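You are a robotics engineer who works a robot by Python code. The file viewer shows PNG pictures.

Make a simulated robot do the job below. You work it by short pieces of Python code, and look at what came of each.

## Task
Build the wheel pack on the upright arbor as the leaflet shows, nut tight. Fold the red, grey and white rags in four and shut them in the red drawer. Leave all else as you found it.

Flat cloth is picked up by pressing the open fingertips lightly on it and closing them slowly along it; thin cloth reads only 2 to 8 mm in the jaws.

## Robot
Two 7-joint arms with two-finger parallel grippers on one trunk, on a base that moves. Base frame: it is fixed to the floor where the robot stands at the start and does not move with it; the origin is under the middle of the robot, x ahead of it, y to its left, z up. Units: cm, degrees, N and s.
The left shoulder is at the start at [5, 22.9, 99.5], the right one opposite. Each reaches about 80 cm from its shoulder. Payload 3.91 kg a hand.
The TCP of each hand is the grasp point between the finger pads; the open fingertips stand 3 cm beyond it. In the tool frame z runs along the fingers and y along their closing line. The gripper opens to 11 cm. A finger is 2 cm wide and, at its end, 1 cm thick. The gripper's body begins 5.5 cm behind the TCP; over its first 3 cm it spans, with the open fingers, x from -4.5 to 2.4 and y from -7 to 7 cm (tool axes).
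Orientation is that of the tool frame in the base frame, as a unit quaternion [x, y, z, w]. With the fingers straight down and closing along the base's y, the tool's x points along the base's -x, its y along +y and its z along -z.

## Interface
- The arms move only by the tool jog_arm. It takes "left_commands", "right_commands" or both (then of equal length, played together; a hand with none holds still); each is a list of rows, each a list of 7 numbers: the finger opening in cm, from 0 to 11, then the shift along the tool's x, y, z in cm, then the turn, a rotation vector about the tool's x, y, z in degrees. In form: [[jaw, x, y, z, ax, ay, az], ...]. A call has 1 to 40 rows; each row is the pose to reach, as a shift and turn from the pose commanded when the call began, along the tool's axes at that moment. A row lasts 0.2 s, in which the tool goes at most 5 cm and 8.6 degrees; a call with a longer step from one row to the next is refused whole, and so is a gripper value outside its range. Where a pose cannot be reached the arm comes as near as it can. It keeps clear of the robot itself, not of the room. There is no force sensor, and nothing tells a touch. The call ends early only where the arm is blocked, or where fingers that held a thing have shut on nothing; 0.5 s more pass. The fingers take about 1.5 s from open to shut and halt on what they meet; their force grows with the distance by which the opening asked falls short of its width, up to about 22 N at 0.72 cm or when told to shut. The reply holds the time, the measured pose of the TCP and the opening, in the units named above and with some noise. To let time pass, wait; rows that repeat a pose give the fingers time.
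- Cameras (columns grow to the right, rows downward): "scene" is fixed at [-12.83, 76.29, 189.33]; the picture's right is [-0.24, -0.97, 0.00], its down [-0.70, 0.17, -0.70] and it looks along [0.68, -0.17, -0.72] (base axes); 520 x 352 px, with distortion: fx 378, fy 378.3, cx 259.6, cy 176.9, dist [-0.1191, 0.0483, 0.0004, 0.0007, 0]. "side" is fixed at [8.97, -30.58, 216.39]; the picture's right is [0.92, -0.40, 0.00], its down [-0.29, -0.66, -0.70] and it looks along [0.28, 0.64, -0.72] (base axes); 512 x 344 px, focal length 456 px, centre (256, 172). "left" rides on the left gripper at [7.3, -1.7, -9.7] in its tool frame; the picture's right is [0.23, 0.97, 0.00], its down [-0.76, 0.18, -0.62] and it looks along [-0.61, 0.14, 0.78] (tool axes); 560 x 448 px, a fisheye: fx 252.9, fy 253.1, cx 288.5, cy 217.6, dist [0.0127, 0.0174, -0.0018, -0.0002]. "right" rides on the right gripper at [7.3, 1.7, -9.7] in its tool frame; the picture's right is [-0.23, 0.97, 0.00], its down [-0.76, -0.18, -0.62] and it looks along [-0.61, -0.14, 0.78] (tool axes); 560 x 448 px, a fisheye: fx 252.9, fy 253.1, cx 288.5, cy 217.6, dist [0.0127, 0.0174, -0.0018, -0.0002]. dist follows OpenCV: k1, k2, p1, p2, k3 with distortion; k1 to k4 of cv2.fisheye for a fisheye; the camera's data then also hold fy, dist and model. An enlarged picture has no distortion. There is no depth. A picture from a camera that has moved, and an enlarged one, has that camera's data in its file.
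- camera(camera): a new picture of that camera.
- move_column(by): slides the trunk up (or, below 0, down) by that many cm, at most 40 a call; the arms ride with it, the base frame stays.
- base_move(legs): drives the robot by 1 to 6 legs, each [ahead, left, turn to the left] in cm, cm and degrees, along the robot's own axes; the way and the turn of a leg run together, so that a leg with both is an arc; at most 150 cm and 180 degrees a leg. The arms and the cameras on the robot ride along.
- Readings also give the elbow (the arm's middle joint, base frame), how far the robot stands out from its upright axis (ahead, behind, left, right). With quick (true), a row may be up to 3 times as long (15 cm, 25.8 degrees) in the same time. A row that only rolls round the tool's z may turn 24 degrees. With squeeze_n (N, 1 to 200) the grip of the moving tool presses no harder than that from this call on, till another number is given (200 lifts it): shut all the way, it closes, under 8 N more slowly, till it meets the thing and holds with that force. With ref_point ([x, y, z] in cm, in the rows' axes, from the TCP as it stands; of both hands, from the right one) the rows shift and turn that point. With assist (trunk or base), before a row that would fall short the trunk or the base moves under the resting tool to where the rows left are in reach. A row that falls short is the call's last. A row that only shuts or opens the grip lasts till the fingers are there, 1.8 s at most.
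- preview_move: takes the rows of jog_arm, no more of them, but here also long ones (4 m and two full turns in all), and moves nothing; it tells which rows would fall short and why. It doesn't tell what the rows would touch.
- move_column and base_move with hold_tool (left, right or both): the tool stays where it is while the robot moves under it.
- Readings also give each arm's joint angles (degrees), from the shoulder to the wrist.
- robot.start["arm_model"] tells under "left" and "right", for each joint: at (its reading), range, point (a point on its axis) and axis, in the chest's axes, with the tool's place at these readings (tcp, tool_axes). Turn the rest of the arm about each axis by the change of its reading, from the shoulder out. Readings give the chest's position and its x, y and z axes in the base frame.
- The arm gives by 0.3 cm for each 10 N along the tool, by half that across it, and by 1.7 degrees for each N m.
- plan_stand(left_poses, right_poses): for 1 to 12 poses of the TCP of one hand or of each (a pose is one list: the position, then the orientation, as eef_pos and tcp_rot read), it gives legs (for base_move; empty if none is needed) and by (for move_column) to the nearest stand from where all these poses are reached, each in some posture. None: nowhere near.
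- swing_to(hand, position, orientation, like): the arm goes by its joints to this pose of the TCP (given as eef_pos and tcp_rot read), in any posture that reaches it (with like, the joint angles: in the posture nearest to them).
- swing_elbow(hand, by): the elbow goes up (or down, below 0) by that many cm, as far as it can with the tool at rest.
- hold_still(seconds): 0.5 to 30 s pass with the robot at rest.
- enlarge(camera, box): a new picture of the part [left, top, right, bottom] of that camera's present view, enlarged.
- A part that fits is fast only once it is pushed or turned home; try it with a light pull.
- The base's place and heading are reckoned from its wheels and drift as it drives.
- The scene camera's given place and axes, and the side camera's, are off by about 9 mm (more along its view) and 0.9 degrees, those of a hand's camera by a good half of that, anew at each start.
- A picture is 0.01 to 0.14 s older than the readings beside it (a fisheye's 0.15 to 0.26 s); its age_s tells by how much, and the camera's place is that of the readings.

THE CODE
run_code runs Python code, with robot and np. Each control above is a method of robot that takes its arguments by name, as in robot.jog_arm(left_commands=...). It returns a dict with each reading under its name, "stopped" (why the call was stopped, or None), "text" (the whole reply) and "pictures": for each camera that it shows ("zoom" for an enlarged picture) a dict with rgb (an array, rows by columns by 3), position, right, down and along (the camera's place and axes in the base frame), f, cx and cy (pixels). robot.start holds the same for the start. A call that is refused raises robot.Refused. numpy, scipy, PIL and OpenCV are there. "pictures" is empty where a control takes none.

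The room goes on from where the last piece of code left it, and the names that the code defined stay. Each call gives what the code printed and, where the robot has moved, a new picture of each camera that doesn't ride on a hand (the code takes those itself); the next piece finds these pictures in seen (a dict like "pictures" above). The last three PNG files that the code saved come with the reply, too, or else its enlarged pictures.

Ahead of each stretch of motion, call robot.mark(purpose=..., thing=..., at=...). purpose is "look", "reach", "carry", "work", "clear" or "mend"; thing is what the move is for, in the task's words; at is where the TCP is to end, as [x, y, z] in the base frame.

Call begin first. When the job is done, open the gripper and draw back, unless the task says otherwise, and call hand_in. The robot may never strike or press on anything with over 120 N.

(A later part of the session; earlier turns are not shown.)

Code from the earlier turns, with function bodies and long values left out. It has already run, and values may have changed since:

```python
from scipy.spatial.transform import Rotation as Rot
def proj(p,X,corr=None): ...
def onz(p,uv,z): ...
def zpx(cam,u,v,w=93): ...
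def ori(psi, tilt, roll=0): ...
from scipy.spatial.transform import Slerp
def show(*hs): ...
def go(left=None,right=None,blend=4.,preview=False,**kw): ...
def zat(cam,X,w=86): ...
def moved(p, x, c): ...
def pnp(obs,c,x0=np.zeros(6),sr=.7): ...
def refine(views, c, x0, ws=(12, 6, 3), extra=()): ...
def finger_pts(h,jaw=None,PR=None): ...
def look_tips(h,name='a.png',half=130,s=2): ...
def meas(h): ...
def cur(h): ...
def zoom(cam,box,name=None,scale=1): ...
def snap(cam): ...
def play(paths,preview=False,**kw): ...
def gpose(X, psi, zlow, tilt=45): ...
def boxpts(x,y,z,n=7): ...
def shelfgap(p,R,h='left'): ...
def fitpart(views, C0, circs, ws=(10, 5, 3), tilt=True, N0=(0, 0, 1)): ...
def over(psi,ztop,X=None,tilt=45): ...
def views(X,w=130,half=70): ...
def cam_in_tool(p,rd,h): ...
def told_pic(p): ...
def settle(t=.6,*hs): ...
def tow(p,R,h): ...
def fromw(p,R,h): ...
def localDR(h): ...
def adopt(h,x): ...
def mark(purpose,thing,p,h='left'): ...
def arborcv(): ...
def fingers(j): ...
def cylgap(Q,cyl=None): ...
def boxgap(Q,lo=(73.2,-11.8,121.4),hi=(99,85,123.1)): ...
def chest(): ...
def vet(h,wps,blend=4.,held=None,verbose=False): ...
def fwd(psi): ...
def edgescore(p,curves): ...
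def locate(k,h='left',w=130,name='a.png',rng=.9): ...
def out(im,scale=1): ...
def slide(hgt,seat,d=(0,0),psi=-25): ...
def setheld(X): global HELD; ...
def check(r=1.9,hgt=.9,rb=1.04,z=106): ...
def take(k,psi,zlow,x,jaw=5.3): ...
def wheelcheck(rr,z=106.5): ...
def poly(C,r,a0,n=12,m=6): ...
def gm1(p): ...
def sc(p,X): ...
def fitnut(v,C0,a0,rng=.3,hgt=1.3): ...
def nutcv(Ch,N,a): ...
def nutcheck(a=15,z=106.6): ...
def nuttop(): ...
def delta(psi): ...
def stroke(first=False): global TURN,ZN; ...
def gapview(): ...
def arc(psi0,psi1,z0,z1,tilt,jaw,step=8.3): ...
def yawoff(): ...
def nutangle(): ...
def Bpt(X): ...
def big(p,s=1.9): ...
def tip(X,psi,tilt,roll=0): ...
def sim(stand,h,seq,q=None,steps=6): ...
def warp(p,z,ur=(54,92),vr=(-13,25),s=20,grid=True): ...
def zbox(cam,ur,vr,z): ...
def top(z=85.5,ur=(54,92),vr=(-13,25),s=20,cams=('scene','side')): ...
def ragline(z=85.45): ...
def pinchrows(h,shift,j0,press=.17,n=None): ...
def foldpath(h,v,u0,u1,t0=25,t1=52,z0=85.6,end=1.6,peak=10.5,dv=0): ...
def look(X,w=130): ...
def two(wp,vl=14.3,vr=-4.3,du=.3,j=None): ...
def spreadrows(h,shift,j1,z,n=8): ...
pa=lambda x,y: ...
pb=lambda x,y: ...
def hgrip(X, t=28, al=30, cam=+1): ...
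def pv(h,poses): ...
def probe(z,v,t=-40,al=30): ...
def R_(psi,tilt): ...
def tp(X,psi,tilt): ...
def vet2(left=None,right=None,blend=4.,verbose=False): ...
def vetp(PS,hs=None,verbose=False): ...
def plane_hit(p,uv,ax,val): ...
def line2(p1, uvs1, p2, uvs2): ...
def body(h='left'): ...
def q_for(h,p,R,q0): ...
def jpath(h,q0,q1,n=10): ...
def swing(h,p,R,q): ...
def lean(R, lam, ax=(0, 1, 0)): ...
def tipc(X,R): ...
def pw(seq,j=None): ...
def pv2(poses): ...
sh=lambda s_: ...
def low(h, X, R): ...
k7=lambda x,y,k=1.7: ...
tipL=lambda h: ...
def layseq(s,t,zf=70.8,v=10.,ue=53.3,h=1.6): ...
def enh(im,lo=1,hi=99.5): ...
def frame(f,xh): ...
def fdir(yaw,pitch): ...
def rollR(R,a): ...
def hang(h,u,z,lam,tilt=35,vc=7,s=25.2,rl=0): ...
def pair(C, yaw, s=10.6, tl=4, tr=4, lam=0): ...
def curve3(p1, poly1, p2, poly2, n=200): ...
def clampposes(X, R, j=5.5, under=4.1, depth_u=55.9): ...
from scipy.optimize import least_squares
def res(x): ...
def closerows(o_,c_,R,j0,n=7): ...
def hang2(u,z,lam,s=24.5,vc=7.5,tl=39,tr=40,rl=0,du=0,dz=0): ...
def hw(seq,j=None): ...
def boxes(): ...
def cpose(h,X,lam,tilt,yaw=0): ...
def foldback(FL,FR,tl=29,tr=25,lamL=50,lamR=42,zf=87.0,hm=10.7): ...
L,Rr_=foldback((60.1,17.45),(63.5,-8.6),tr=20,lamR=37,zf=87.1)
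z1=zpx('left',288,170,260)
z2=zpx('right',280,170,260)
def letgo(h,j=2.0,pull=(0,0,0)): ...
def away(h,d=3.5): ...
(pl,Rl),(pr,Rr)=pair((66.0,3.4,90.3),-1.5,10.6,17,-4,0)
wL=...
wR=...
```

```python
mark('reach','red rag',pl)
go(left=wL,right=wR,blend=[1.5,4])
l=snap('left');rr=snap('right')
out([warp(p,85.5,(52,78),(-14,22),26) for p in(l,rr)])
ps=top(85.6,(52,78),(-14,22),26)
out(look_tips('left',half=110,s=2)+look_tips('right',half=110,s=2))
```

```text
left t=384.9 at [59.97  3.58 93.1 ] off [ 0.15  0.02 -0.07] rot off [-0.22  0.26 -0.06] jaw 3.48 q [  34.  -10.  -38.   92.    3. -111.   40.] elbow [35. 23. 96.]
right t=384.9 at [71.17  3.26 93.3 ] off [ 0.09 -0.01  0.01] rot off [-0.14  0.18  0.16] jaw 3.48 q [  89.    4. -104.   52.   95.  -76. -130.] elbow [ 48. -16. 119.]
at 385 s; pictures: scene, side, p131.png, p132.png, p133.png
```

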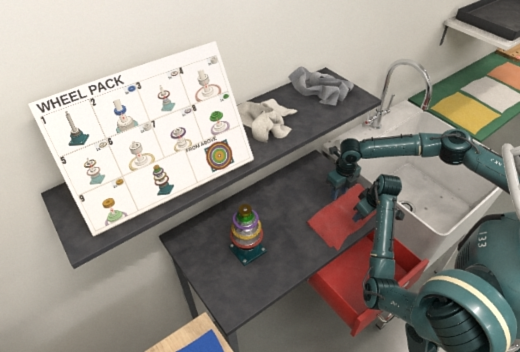

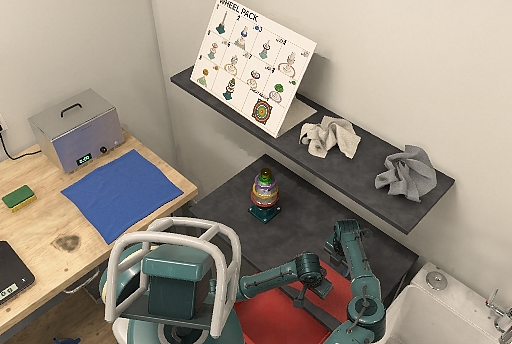

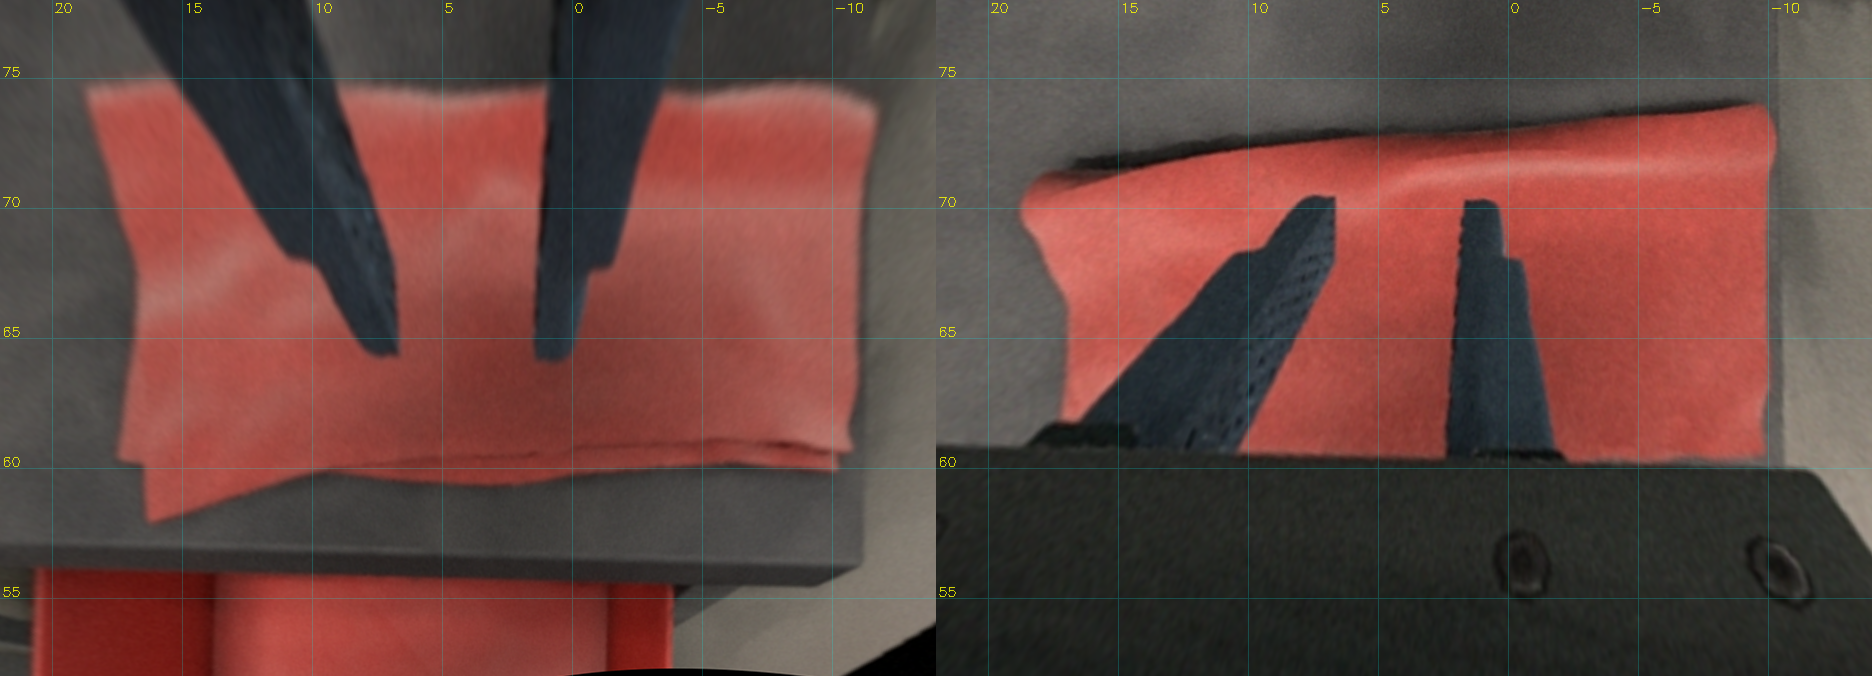

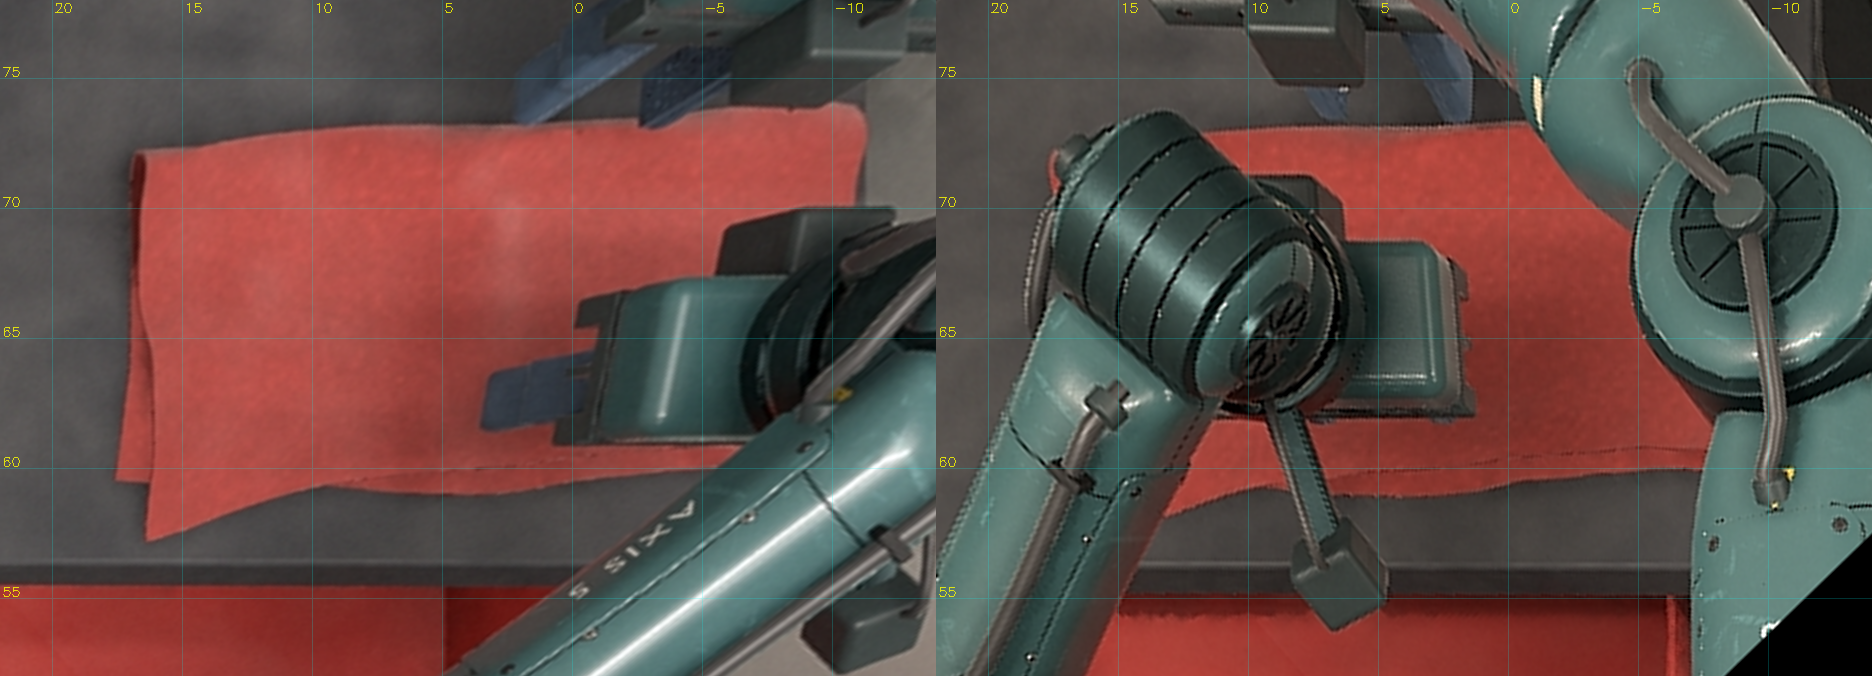

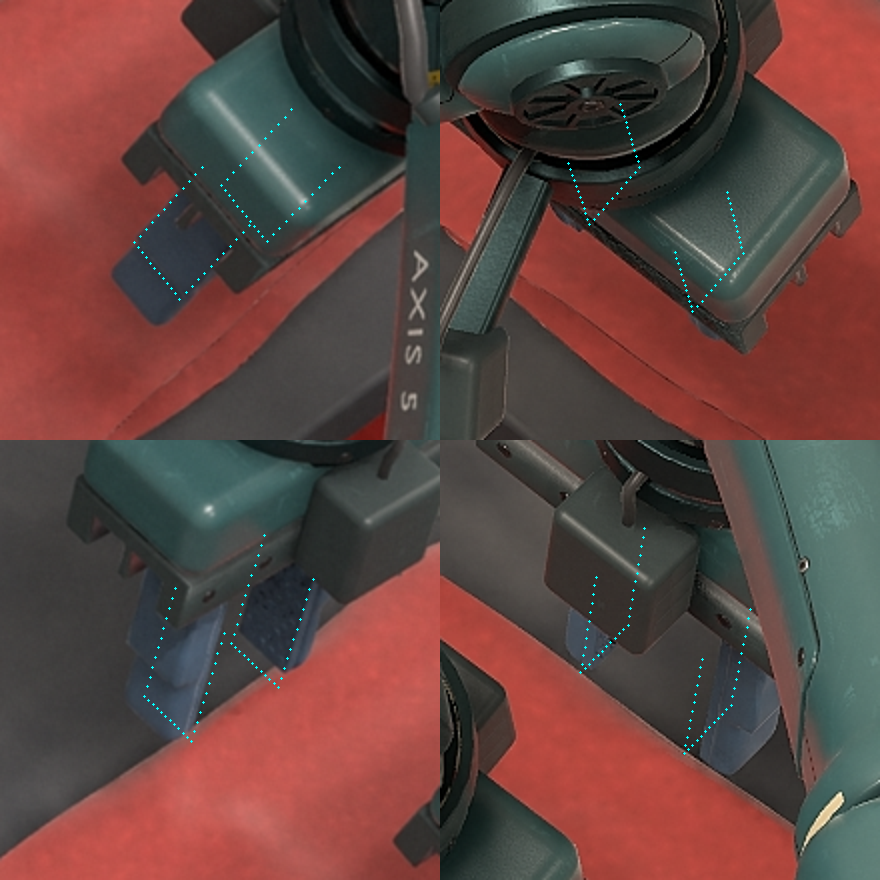

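```python
adopt('left',[-.35,0,-.6]);adopt('right',[.2,-.55,.3])
Rl=ori(0,16);Rr=ori(180,-4)
pl=low('left',(60.3,3.6,85.2),Rl);pr=low('right',(71.2,3.3,85.5),Rr)
mark('reach','red rag',pl)
go(left=[(pl+[0,0,1.],Rl,3.6,2),(pl,Rl,3.6,.5)],right=[(pr+[0,0,1.],Rr,3.6,2),(pr,Rr,3.6,.5)],blend=0)
l=snap('left');rr=snap('right');z1=zpx('left',288,160,140)
out([big(z1,1.7),warp(l,85.5,(52,78),(-14,22),26)])
```

```text
left t=386.3 at [59.52  3.6  88.4 ] off [ 0.05 -0.    0.04] rot off [ 0.18 -0.03 -0.12] jaw 3.48 q [  31.   -9.  -39.   88.    2. -105.   42.] elbow [34. 23. 94.]
right t=386.3 at [71.03  3.31 88.65] off [0.04 0.01 0.09] rot off [-0.07  0.16 -0.17] jaw 3.48 q [  84.    1. -107.   48.   94.  -71. -132.] elbow [ 48. -15. 116.]
at 386 s; pictures: scene, side, p134.png
```

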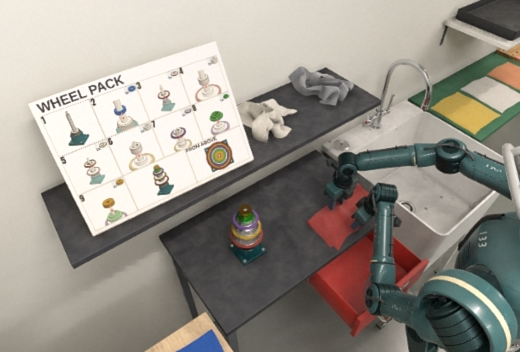

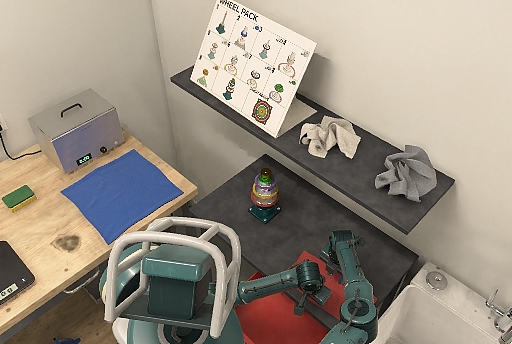

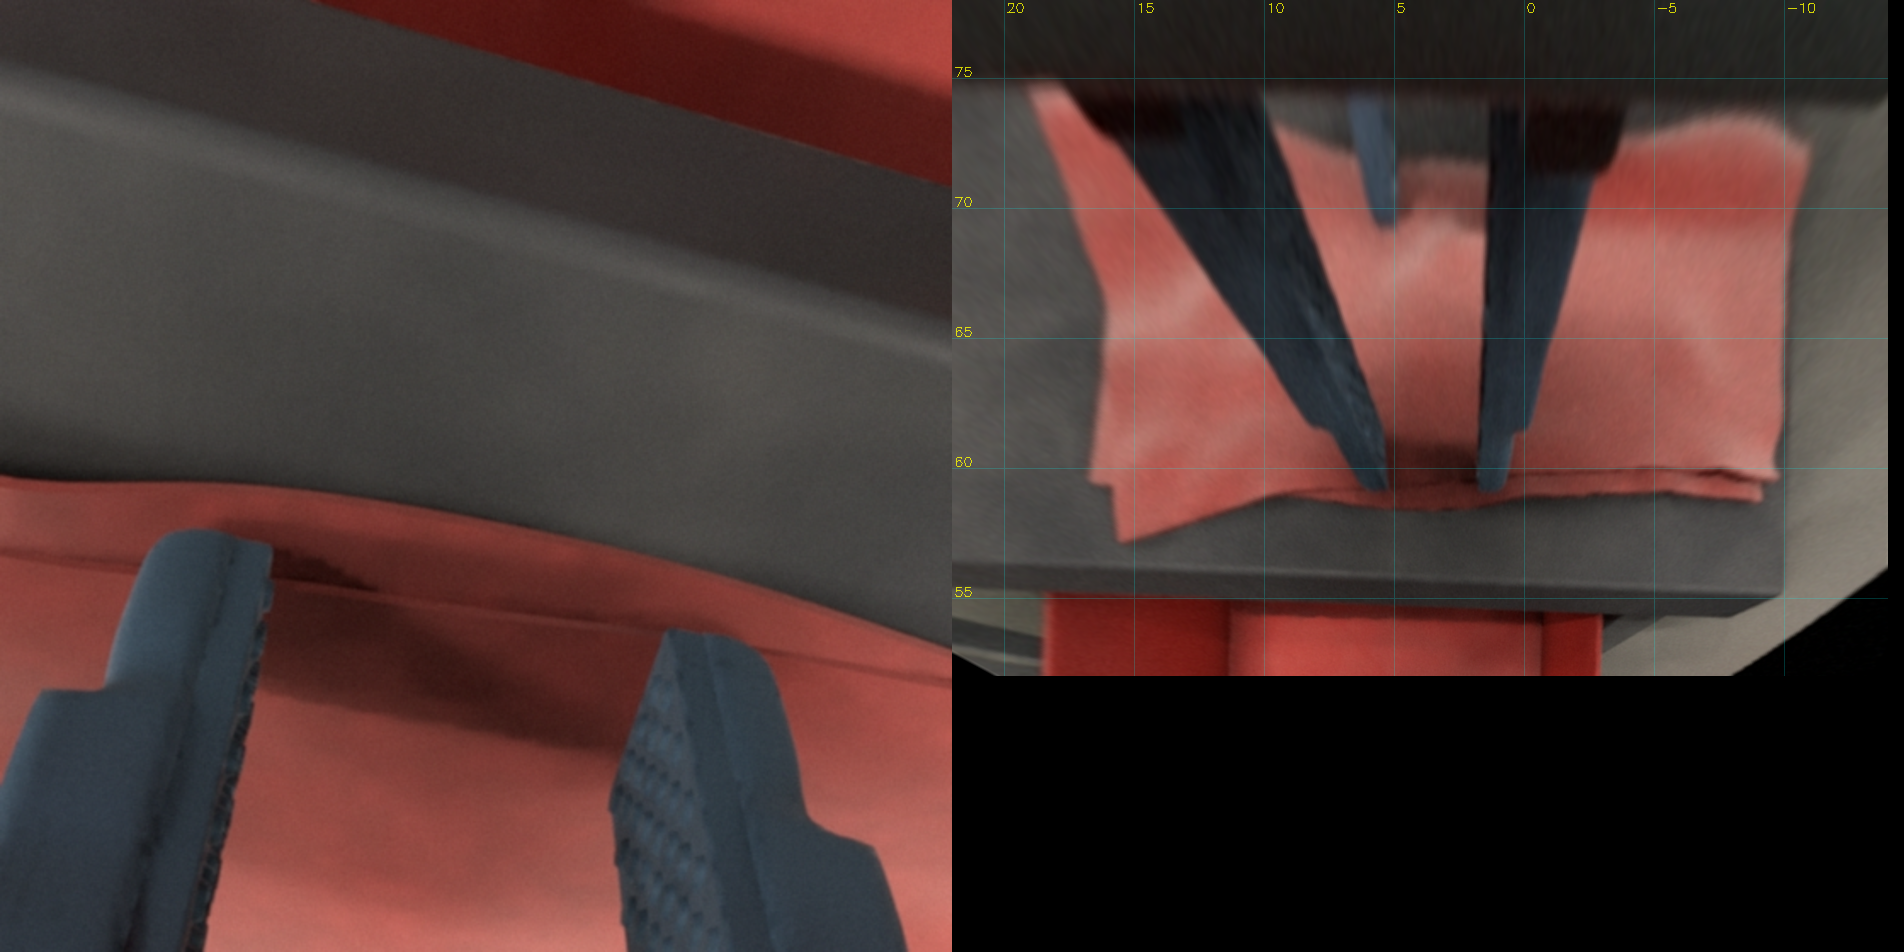

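```python
def unwarp(p,xy,z,ur,vr,s): return proj(p,(ur[1]-xy[1]/s,vr[1]-xy[0]/s,z))[0]
def fitoff(p,obs,z,ur,vr,s,zt=85.5):
    # obs: (pixel in the warp of p, true (u,v))
    uv=[unwarp(p,xy,z,ur,vr,s) for xy,_ in obs];Xs=np.array([(*X,zt) for _,X in obs])
    f=lambda d:(proj(p,Xs-d)-uv).ravel()
    r=least_squares(f,np.zeros(3));return r.x,r.fun.round(1)
print(fitoff(l,[((1089-952,482),(59.5,17.5)),((1119-952,542),(57.2,16.3)),((1761-952,502),(59.9,-10.2))],85.5,(52,78),(-14,22),26))
```

```text
(array([-0.14,  0.05,  0.7 ]), array([ 1.6, -4.5,  0.6, -4. , -0.4,  7.9]))
at 386 s; pictures: none, as the robot has not moved
```

```python
adopt('left',[-.1,0,.7])
pl=low('left',(60.4,3.65,85.15),Rl)
go(left=[(pl,Rl,3.6,.5)],right=[(pr-[0,0,.08],Rr,3.6,.5)])
l=snap('left');z1=zpx('left',288,160,140)
out([big(z1,1.7),warp(l,85.5,(52,78),(-14,22),26)])
```

```text
left t=386.9 at [59.5   3.58 89.02] off [-0.07 -0.07  0.71] rot off [ 0.27 -0.17 -0.11] jaw 3.48 q [  31.   -9.  -39.   87.    2. -105.   42.] elbow [34. 23. 95.]
right t=386.9 at [70.98  3.3  88.65] off [-0.01 -0.    0.17] rot off [ 0.01  0.02 -0.05] jaw 3.48 q [  84.    1. -107.   48.   94.  -70. -132.] elbow [ 48. -15. 116.]
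at 387 s; pictures: scene, side, p135.png
```

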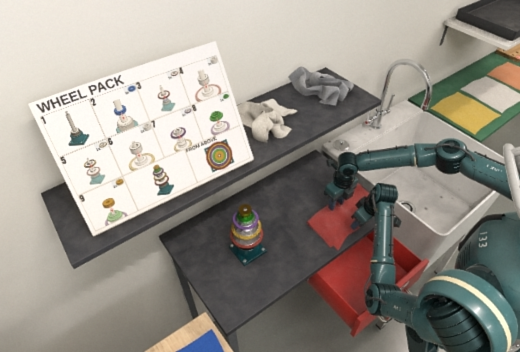

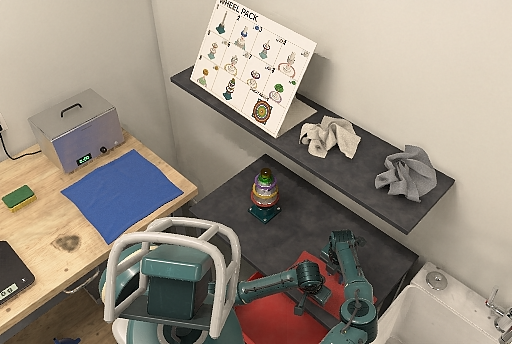

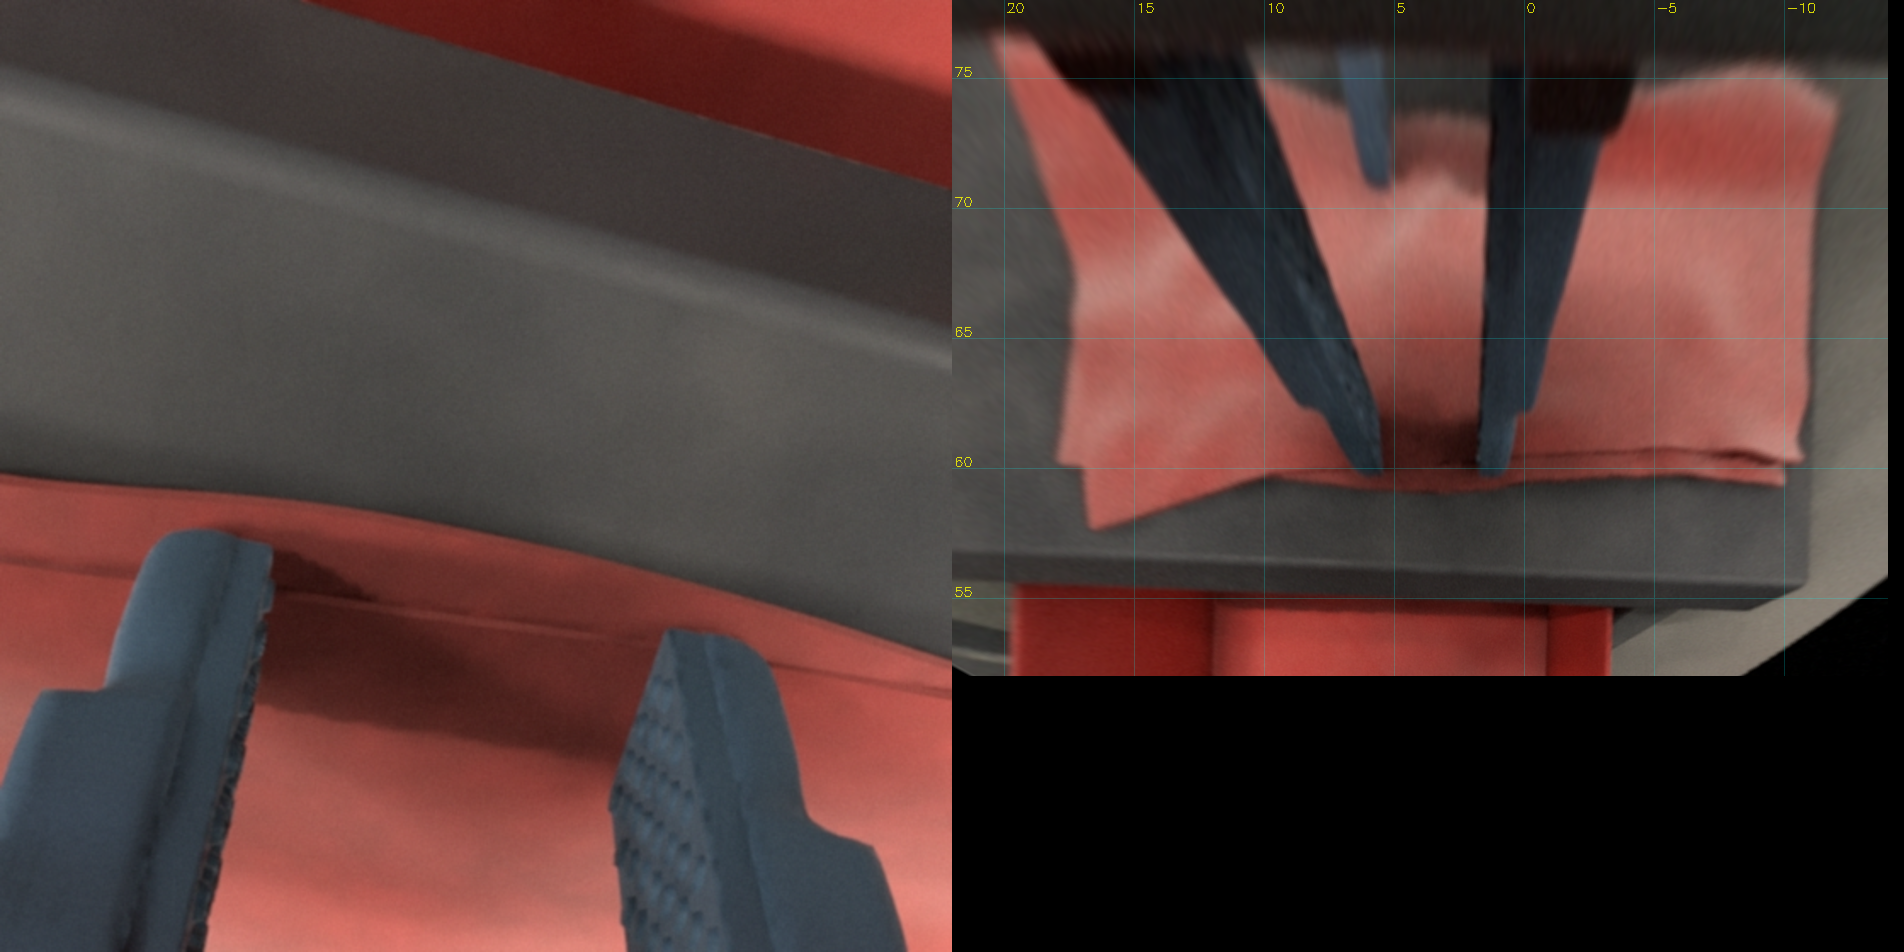

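```python
adopt('left',[0,0,-.55])
pm=meas('left')[0];p1=np.array([pm[0]-.27,3.65,pm[2]+.22]);p2=p1-[0,0,.42]
mark('work','red rag',p2)
play({'left':[(np.array([pm[0],3.65,pm[2]+.22]),Rl,3.6),(p1,Rl,3.6),(p2,Rl,3.6),(p2,Rl,3.6)]});show('left')
play({'left':pinchrows('left',(0,0),3.5,.2,9),'right':pinchrows('right',(0,0),3.5,.16,9)});show('left','right')
l=snap('left');z1=zpx('left',288,160,140)
out([big(z1,1.7),warp(l,85.0,(52,78),(-14,22),26)])
ps=top(85.6,(52,78),(-14,22),26)
```

```text
left t=387.8 at [59.31  3.69 88.5 ] off [0.08 0.04 0.23] rot off [ 0.18 -0.03 -0.12] jaw 3.48 q [  30.   -9.  -39.   88.    2. -105.   42.] elbow [34. 23. 94.]
left t=392.2 at [59.34  3.59 88.54] off [ 0.11 -0.06  0.24] rot off [-0.12 -0.43 -0.27] jaw 0.22 q [  30.   -9.  -39.   88.    2. -105.   42.] elbow [34. 23. 94.]
right t=392.2 at [71.03  3.3  88.65] off [ 0.04 -0.    0.17] rot off [-0.01 -0.09  0.08] jaw 0.24 q [  84.    2. -107.   49.   94.  -70. -132.] elbow [ 48. -15. 116.]
at 392 s; pictures: scene, side, p136.png, p137.png
```

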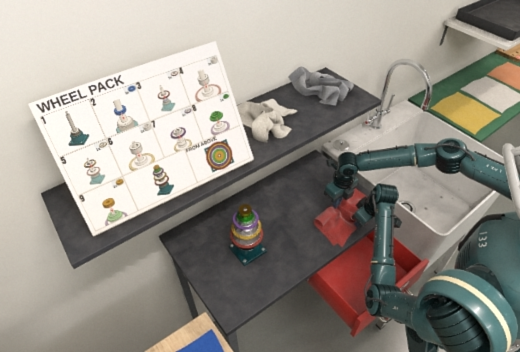

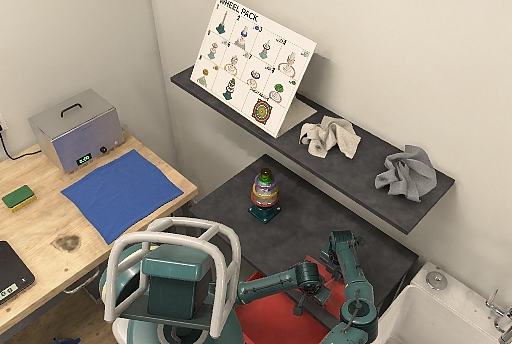

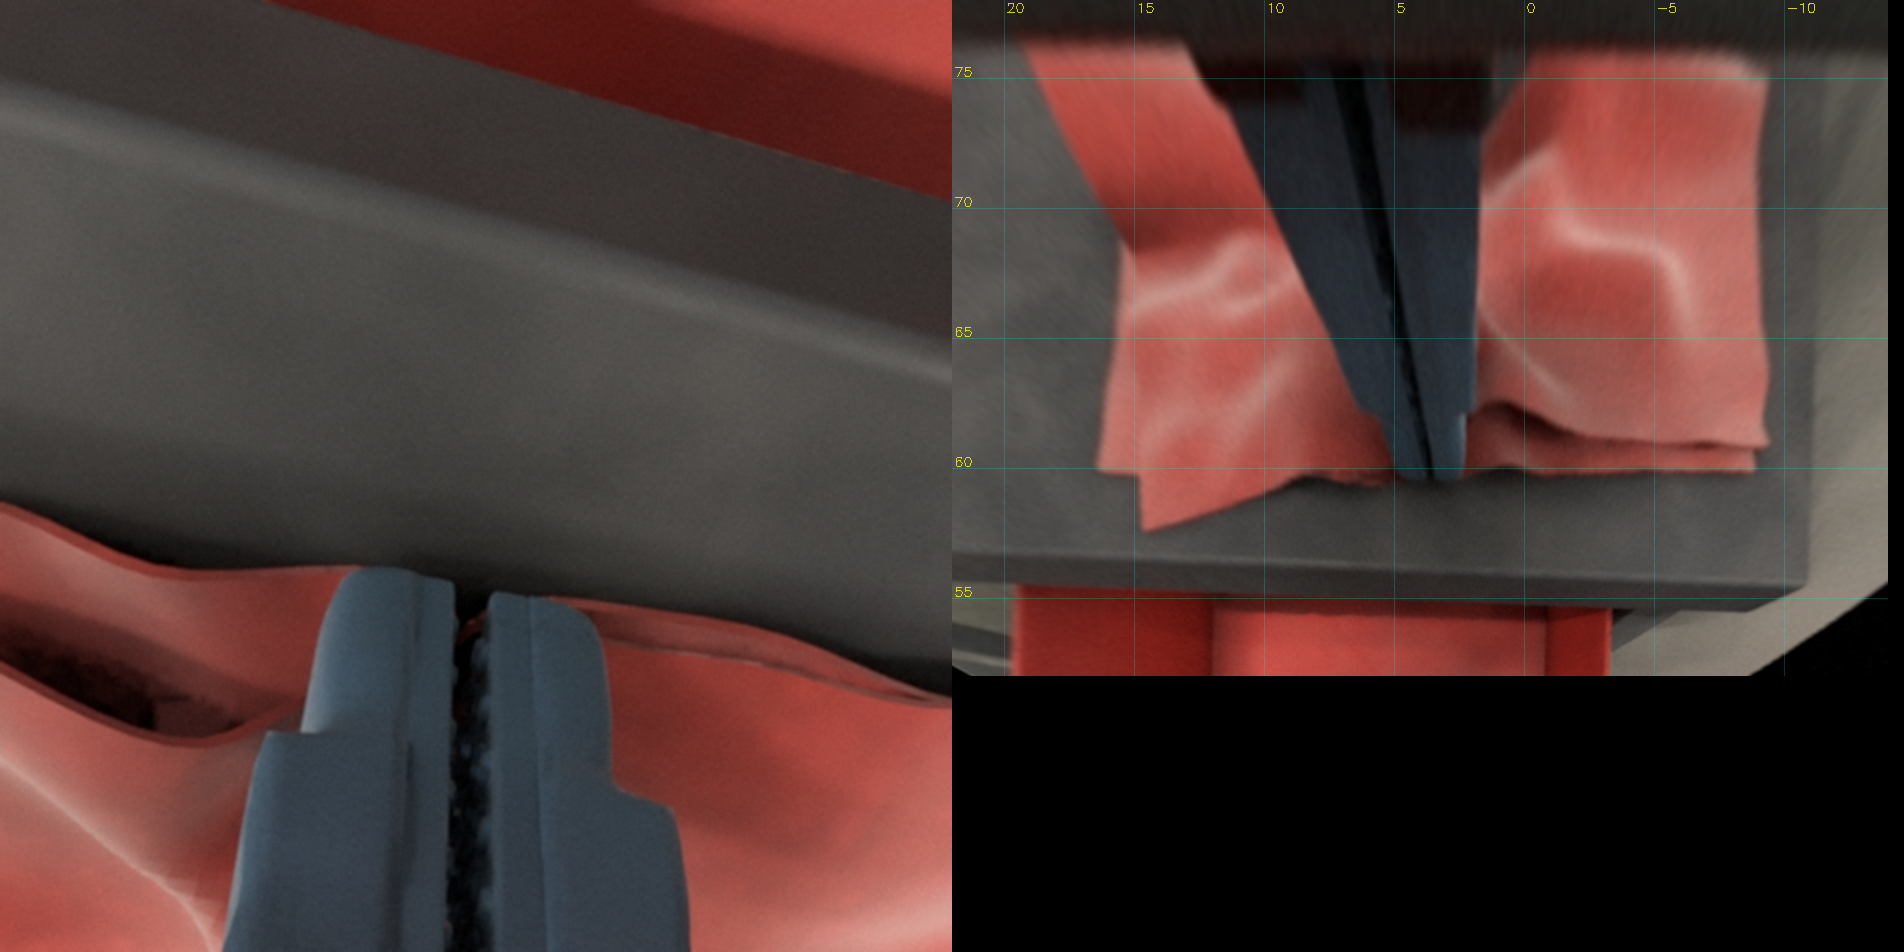

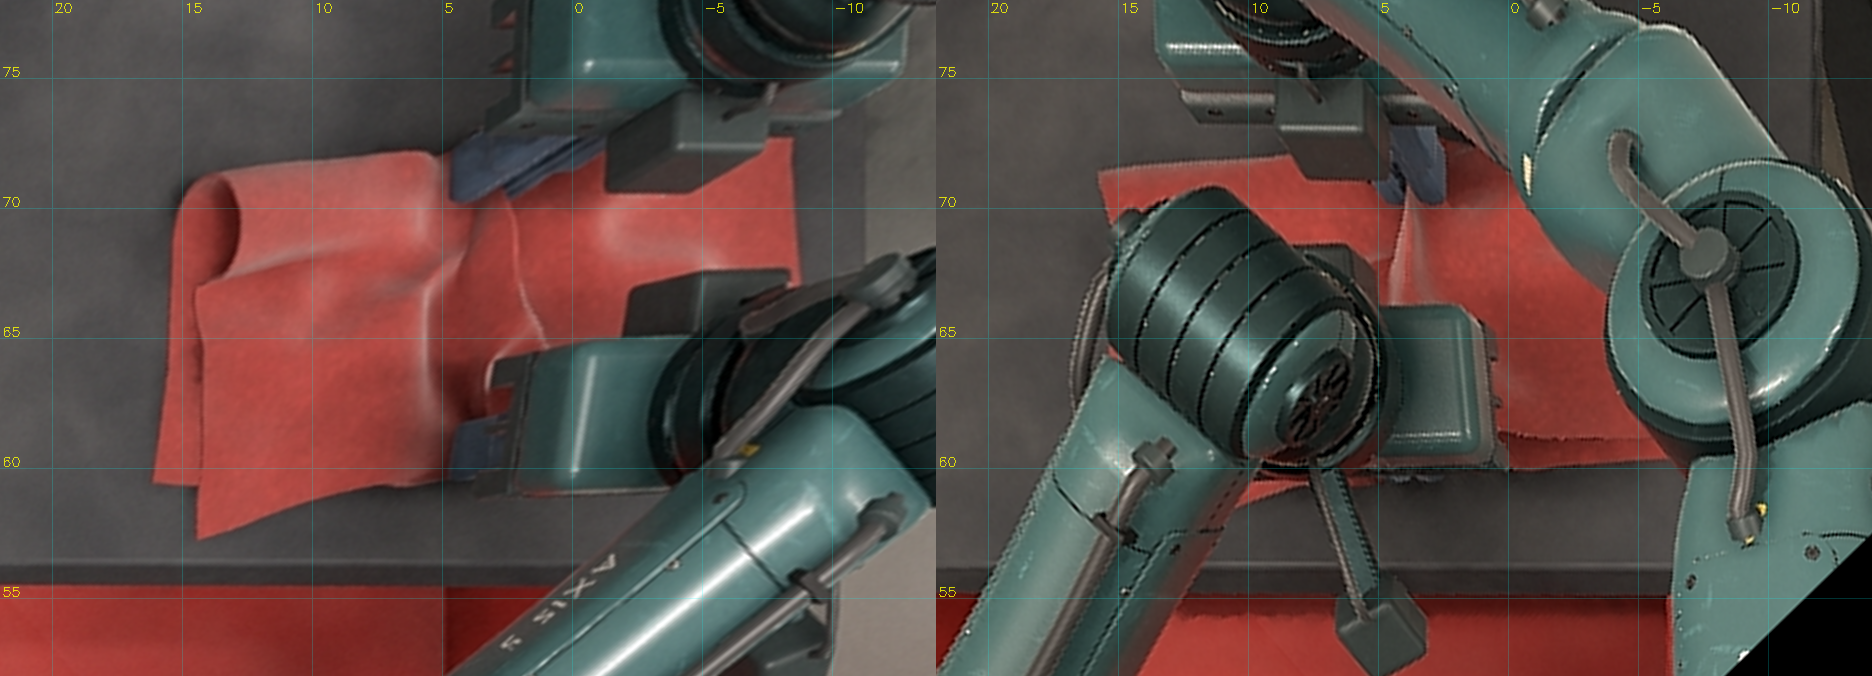

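```python
seq=[(((65.6,3.6,90.8),-2,10.8,16,-5,0),1.8)]
L,Rr_=pw(seq,0)
go(left=L,right=Rr_)
l=snap('left');rr=snap('right');out([big(l,1.7),big(rr,1.7)])
z1=zpx('left',288,160,200);z2=zat('scene',(65,4,88),90)
out([big(z1,1.7),big(z2,1.85)])
```

```text
left t=393.5 at [59.4   3.89 93.72] off [0.02 0.07 0.04] rot off [ 0.04 -0.19  0.09] jaw 0.22 q [  34.  -10.  -37.   92.    3. -113.   39.] elbow [36. 23. 96.]
right t=393.5 at [70.87  3.41 93.79] off [ 0.13 -0.01  0.  ] rot off [-0.13  0.48  0.21] jaw 0.24 q [  89.    4. -104.   54.   94.  -75. -128.] elbow [ 48. -17. 119.]
at 394 s; pictures: scene, side, p138.png, p139.png
```

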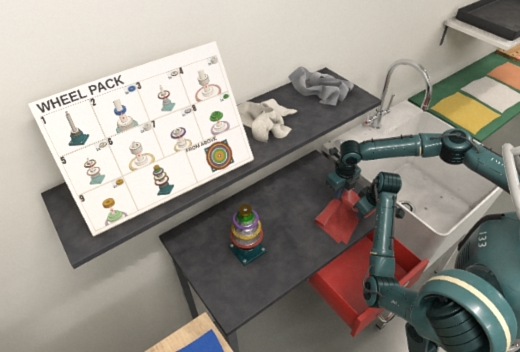

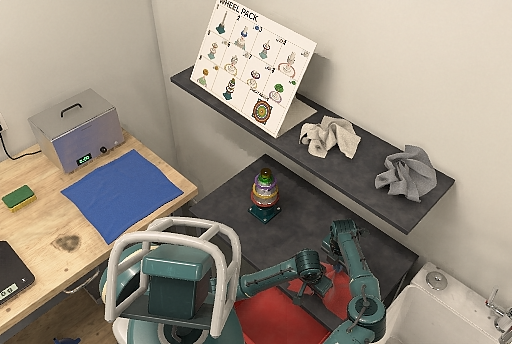

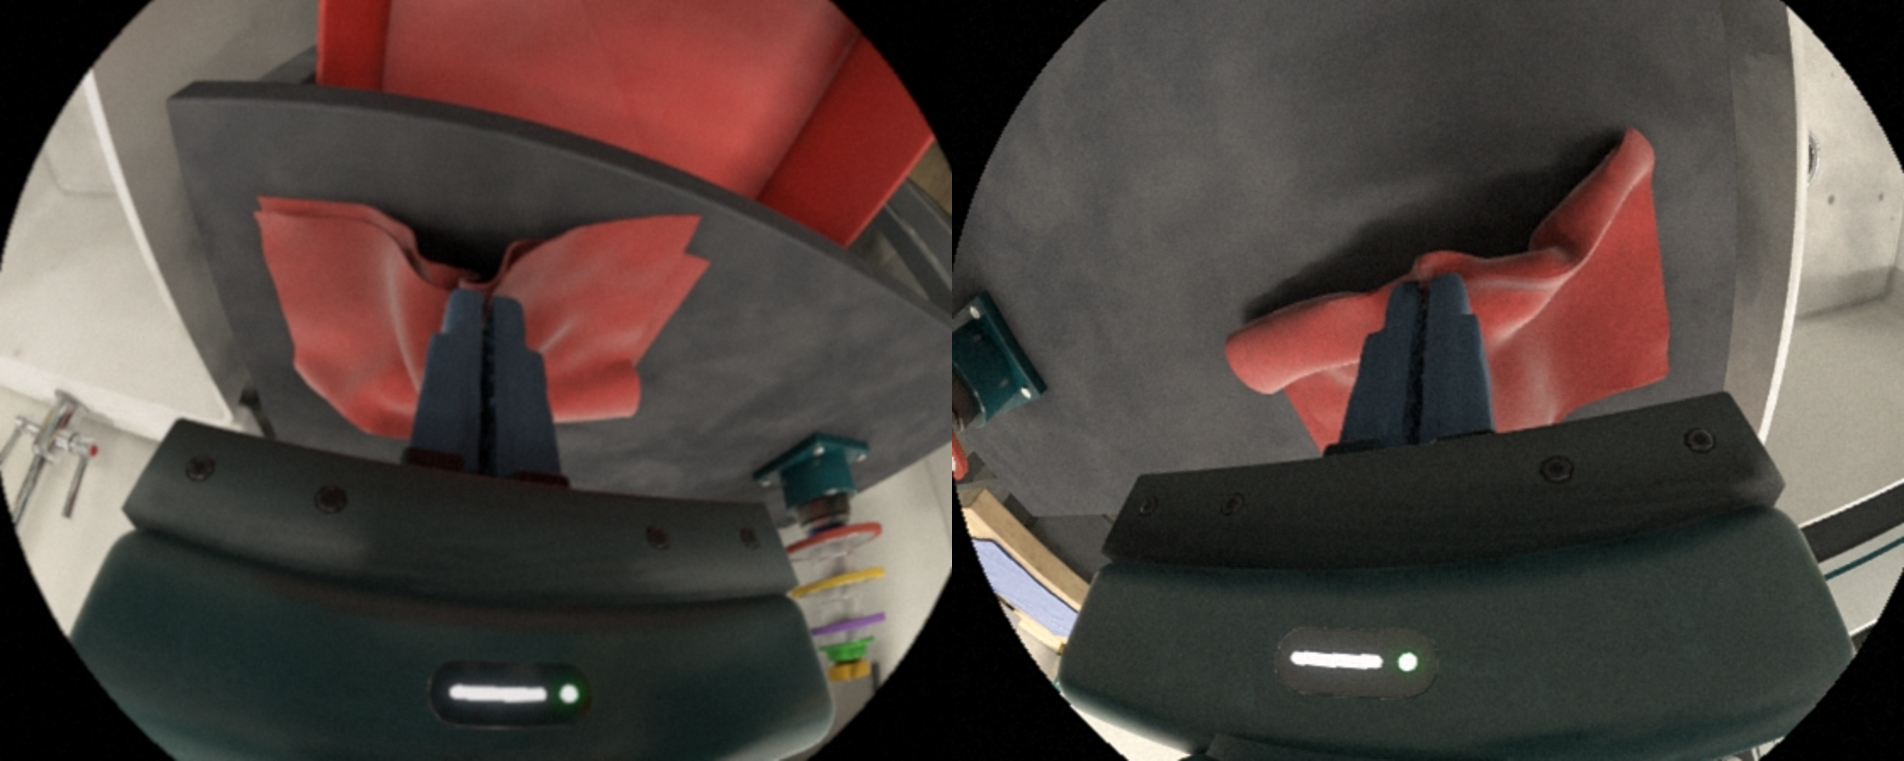

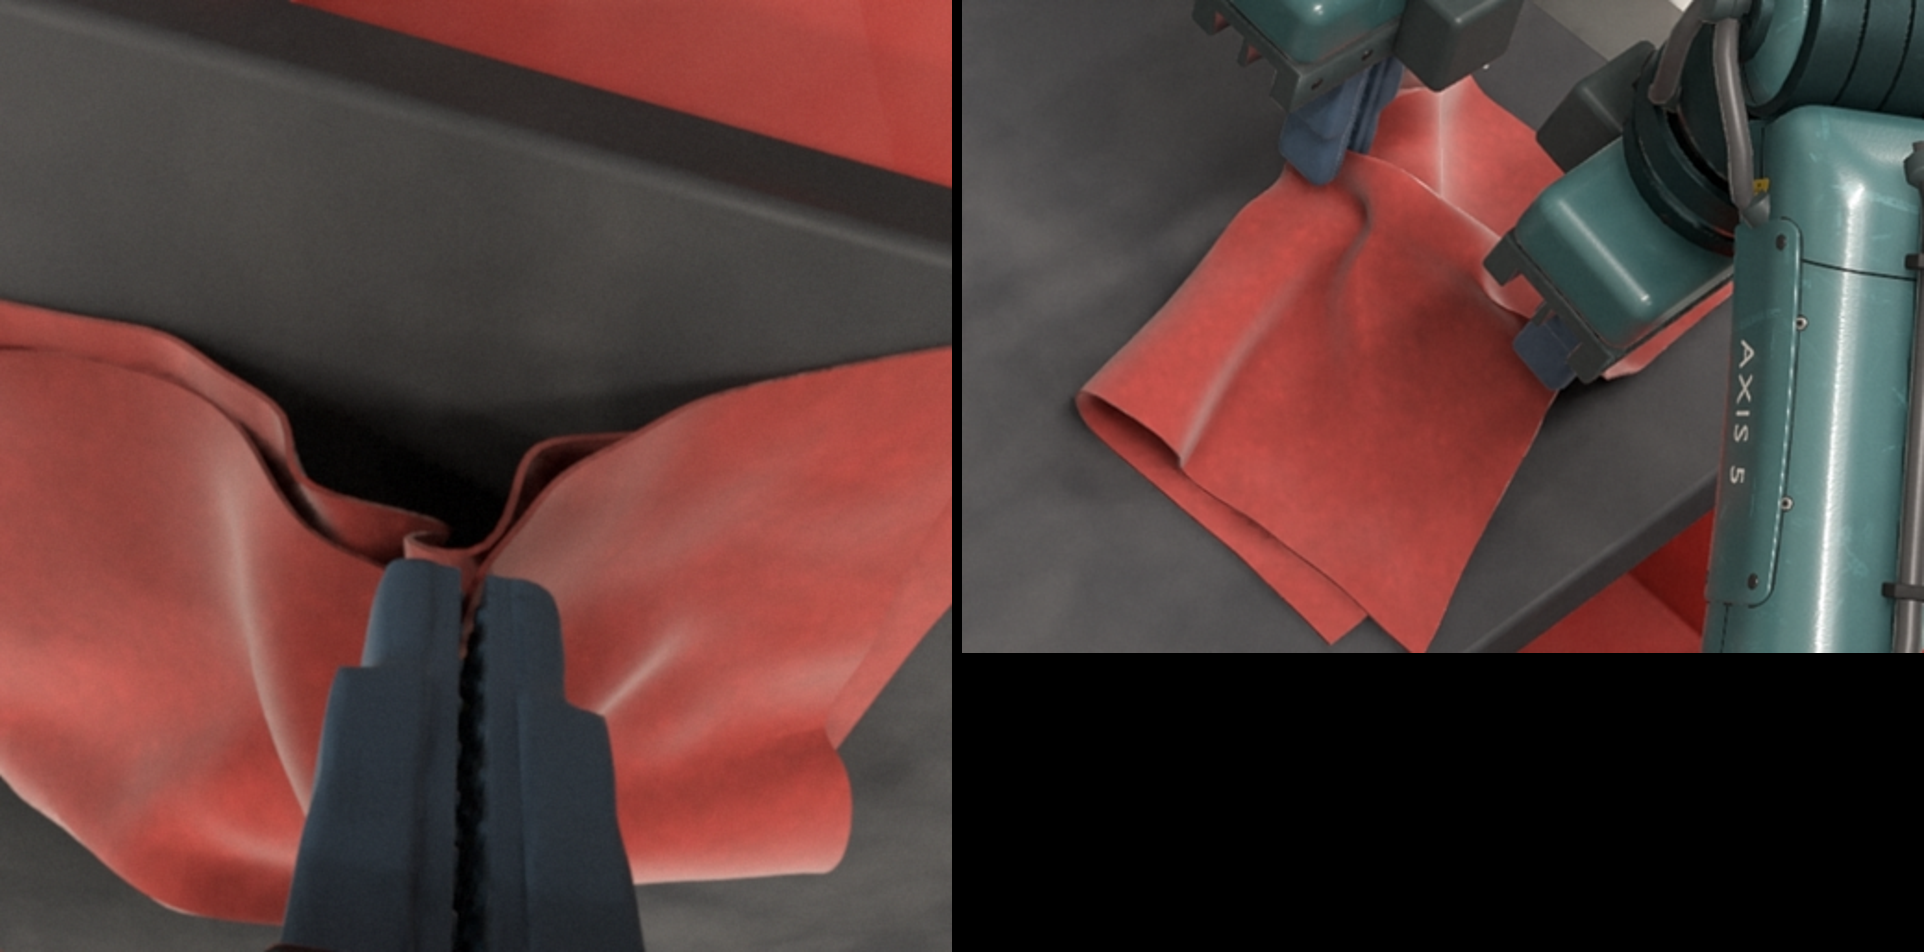

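```python
for n,uv in(('lowL',(709,262)),('topL',(700,216)),('lowR',(259,198)),('topR',(255,213))): print(n,onz(l,k7(*uv),85.0))
for xy in((180,335),(280,415),(300,470),(440,522),(410,540),(470,550),(510,510),(535,445),(620,432)):
    print(xy,plane_hit(z1,k7(*xy),0,59.5).round(1),plane_hit(z1,k7(*xy),0,60.5).round(1))
z3=zpx('left',285,165,95);z2=zat('side',(60,4,89),50)
out([big(z3,1.7),big(z2,1.85)])
z4=zpx('right',280,150,200);out(big(z4,1.7))
```

```text
lowL [59.59 14.4  85.  ]
topL [57.38 12.58 85.  ]
lowR [60.65 -7.   85.  ]
topR [61.55 -7.39 85.  ]
(180, 335) [59.5 -1.  86.4] [60.5 -1.3 85. ]
(280, 415) [59.5  0.8 87.9] [60.5  0.6 86.6]
(300, 470) [59.5  1.3 89. ] [60.5  1.2 87.8]
(440, 522) [59.5  3.4 89.5] [60.5  3.4 88.4]
(410, 540) [59.5  3.  90. ] [60.5  3.  88.9]
(470, 550) [59.5  3.8 90. ] [60.5  3.9 88.9]
(510, 510) [59.5  4.4 89. ] [60.5  4.5 87.8]
(535, 445) [59.5  4.7 87.4] [60.5  4.9 86.1]
(620, 432) [59.5  6.1 86.7] [60.5  6.4 85.3]
at 394 s; pictures: p140.png, p141.png
```

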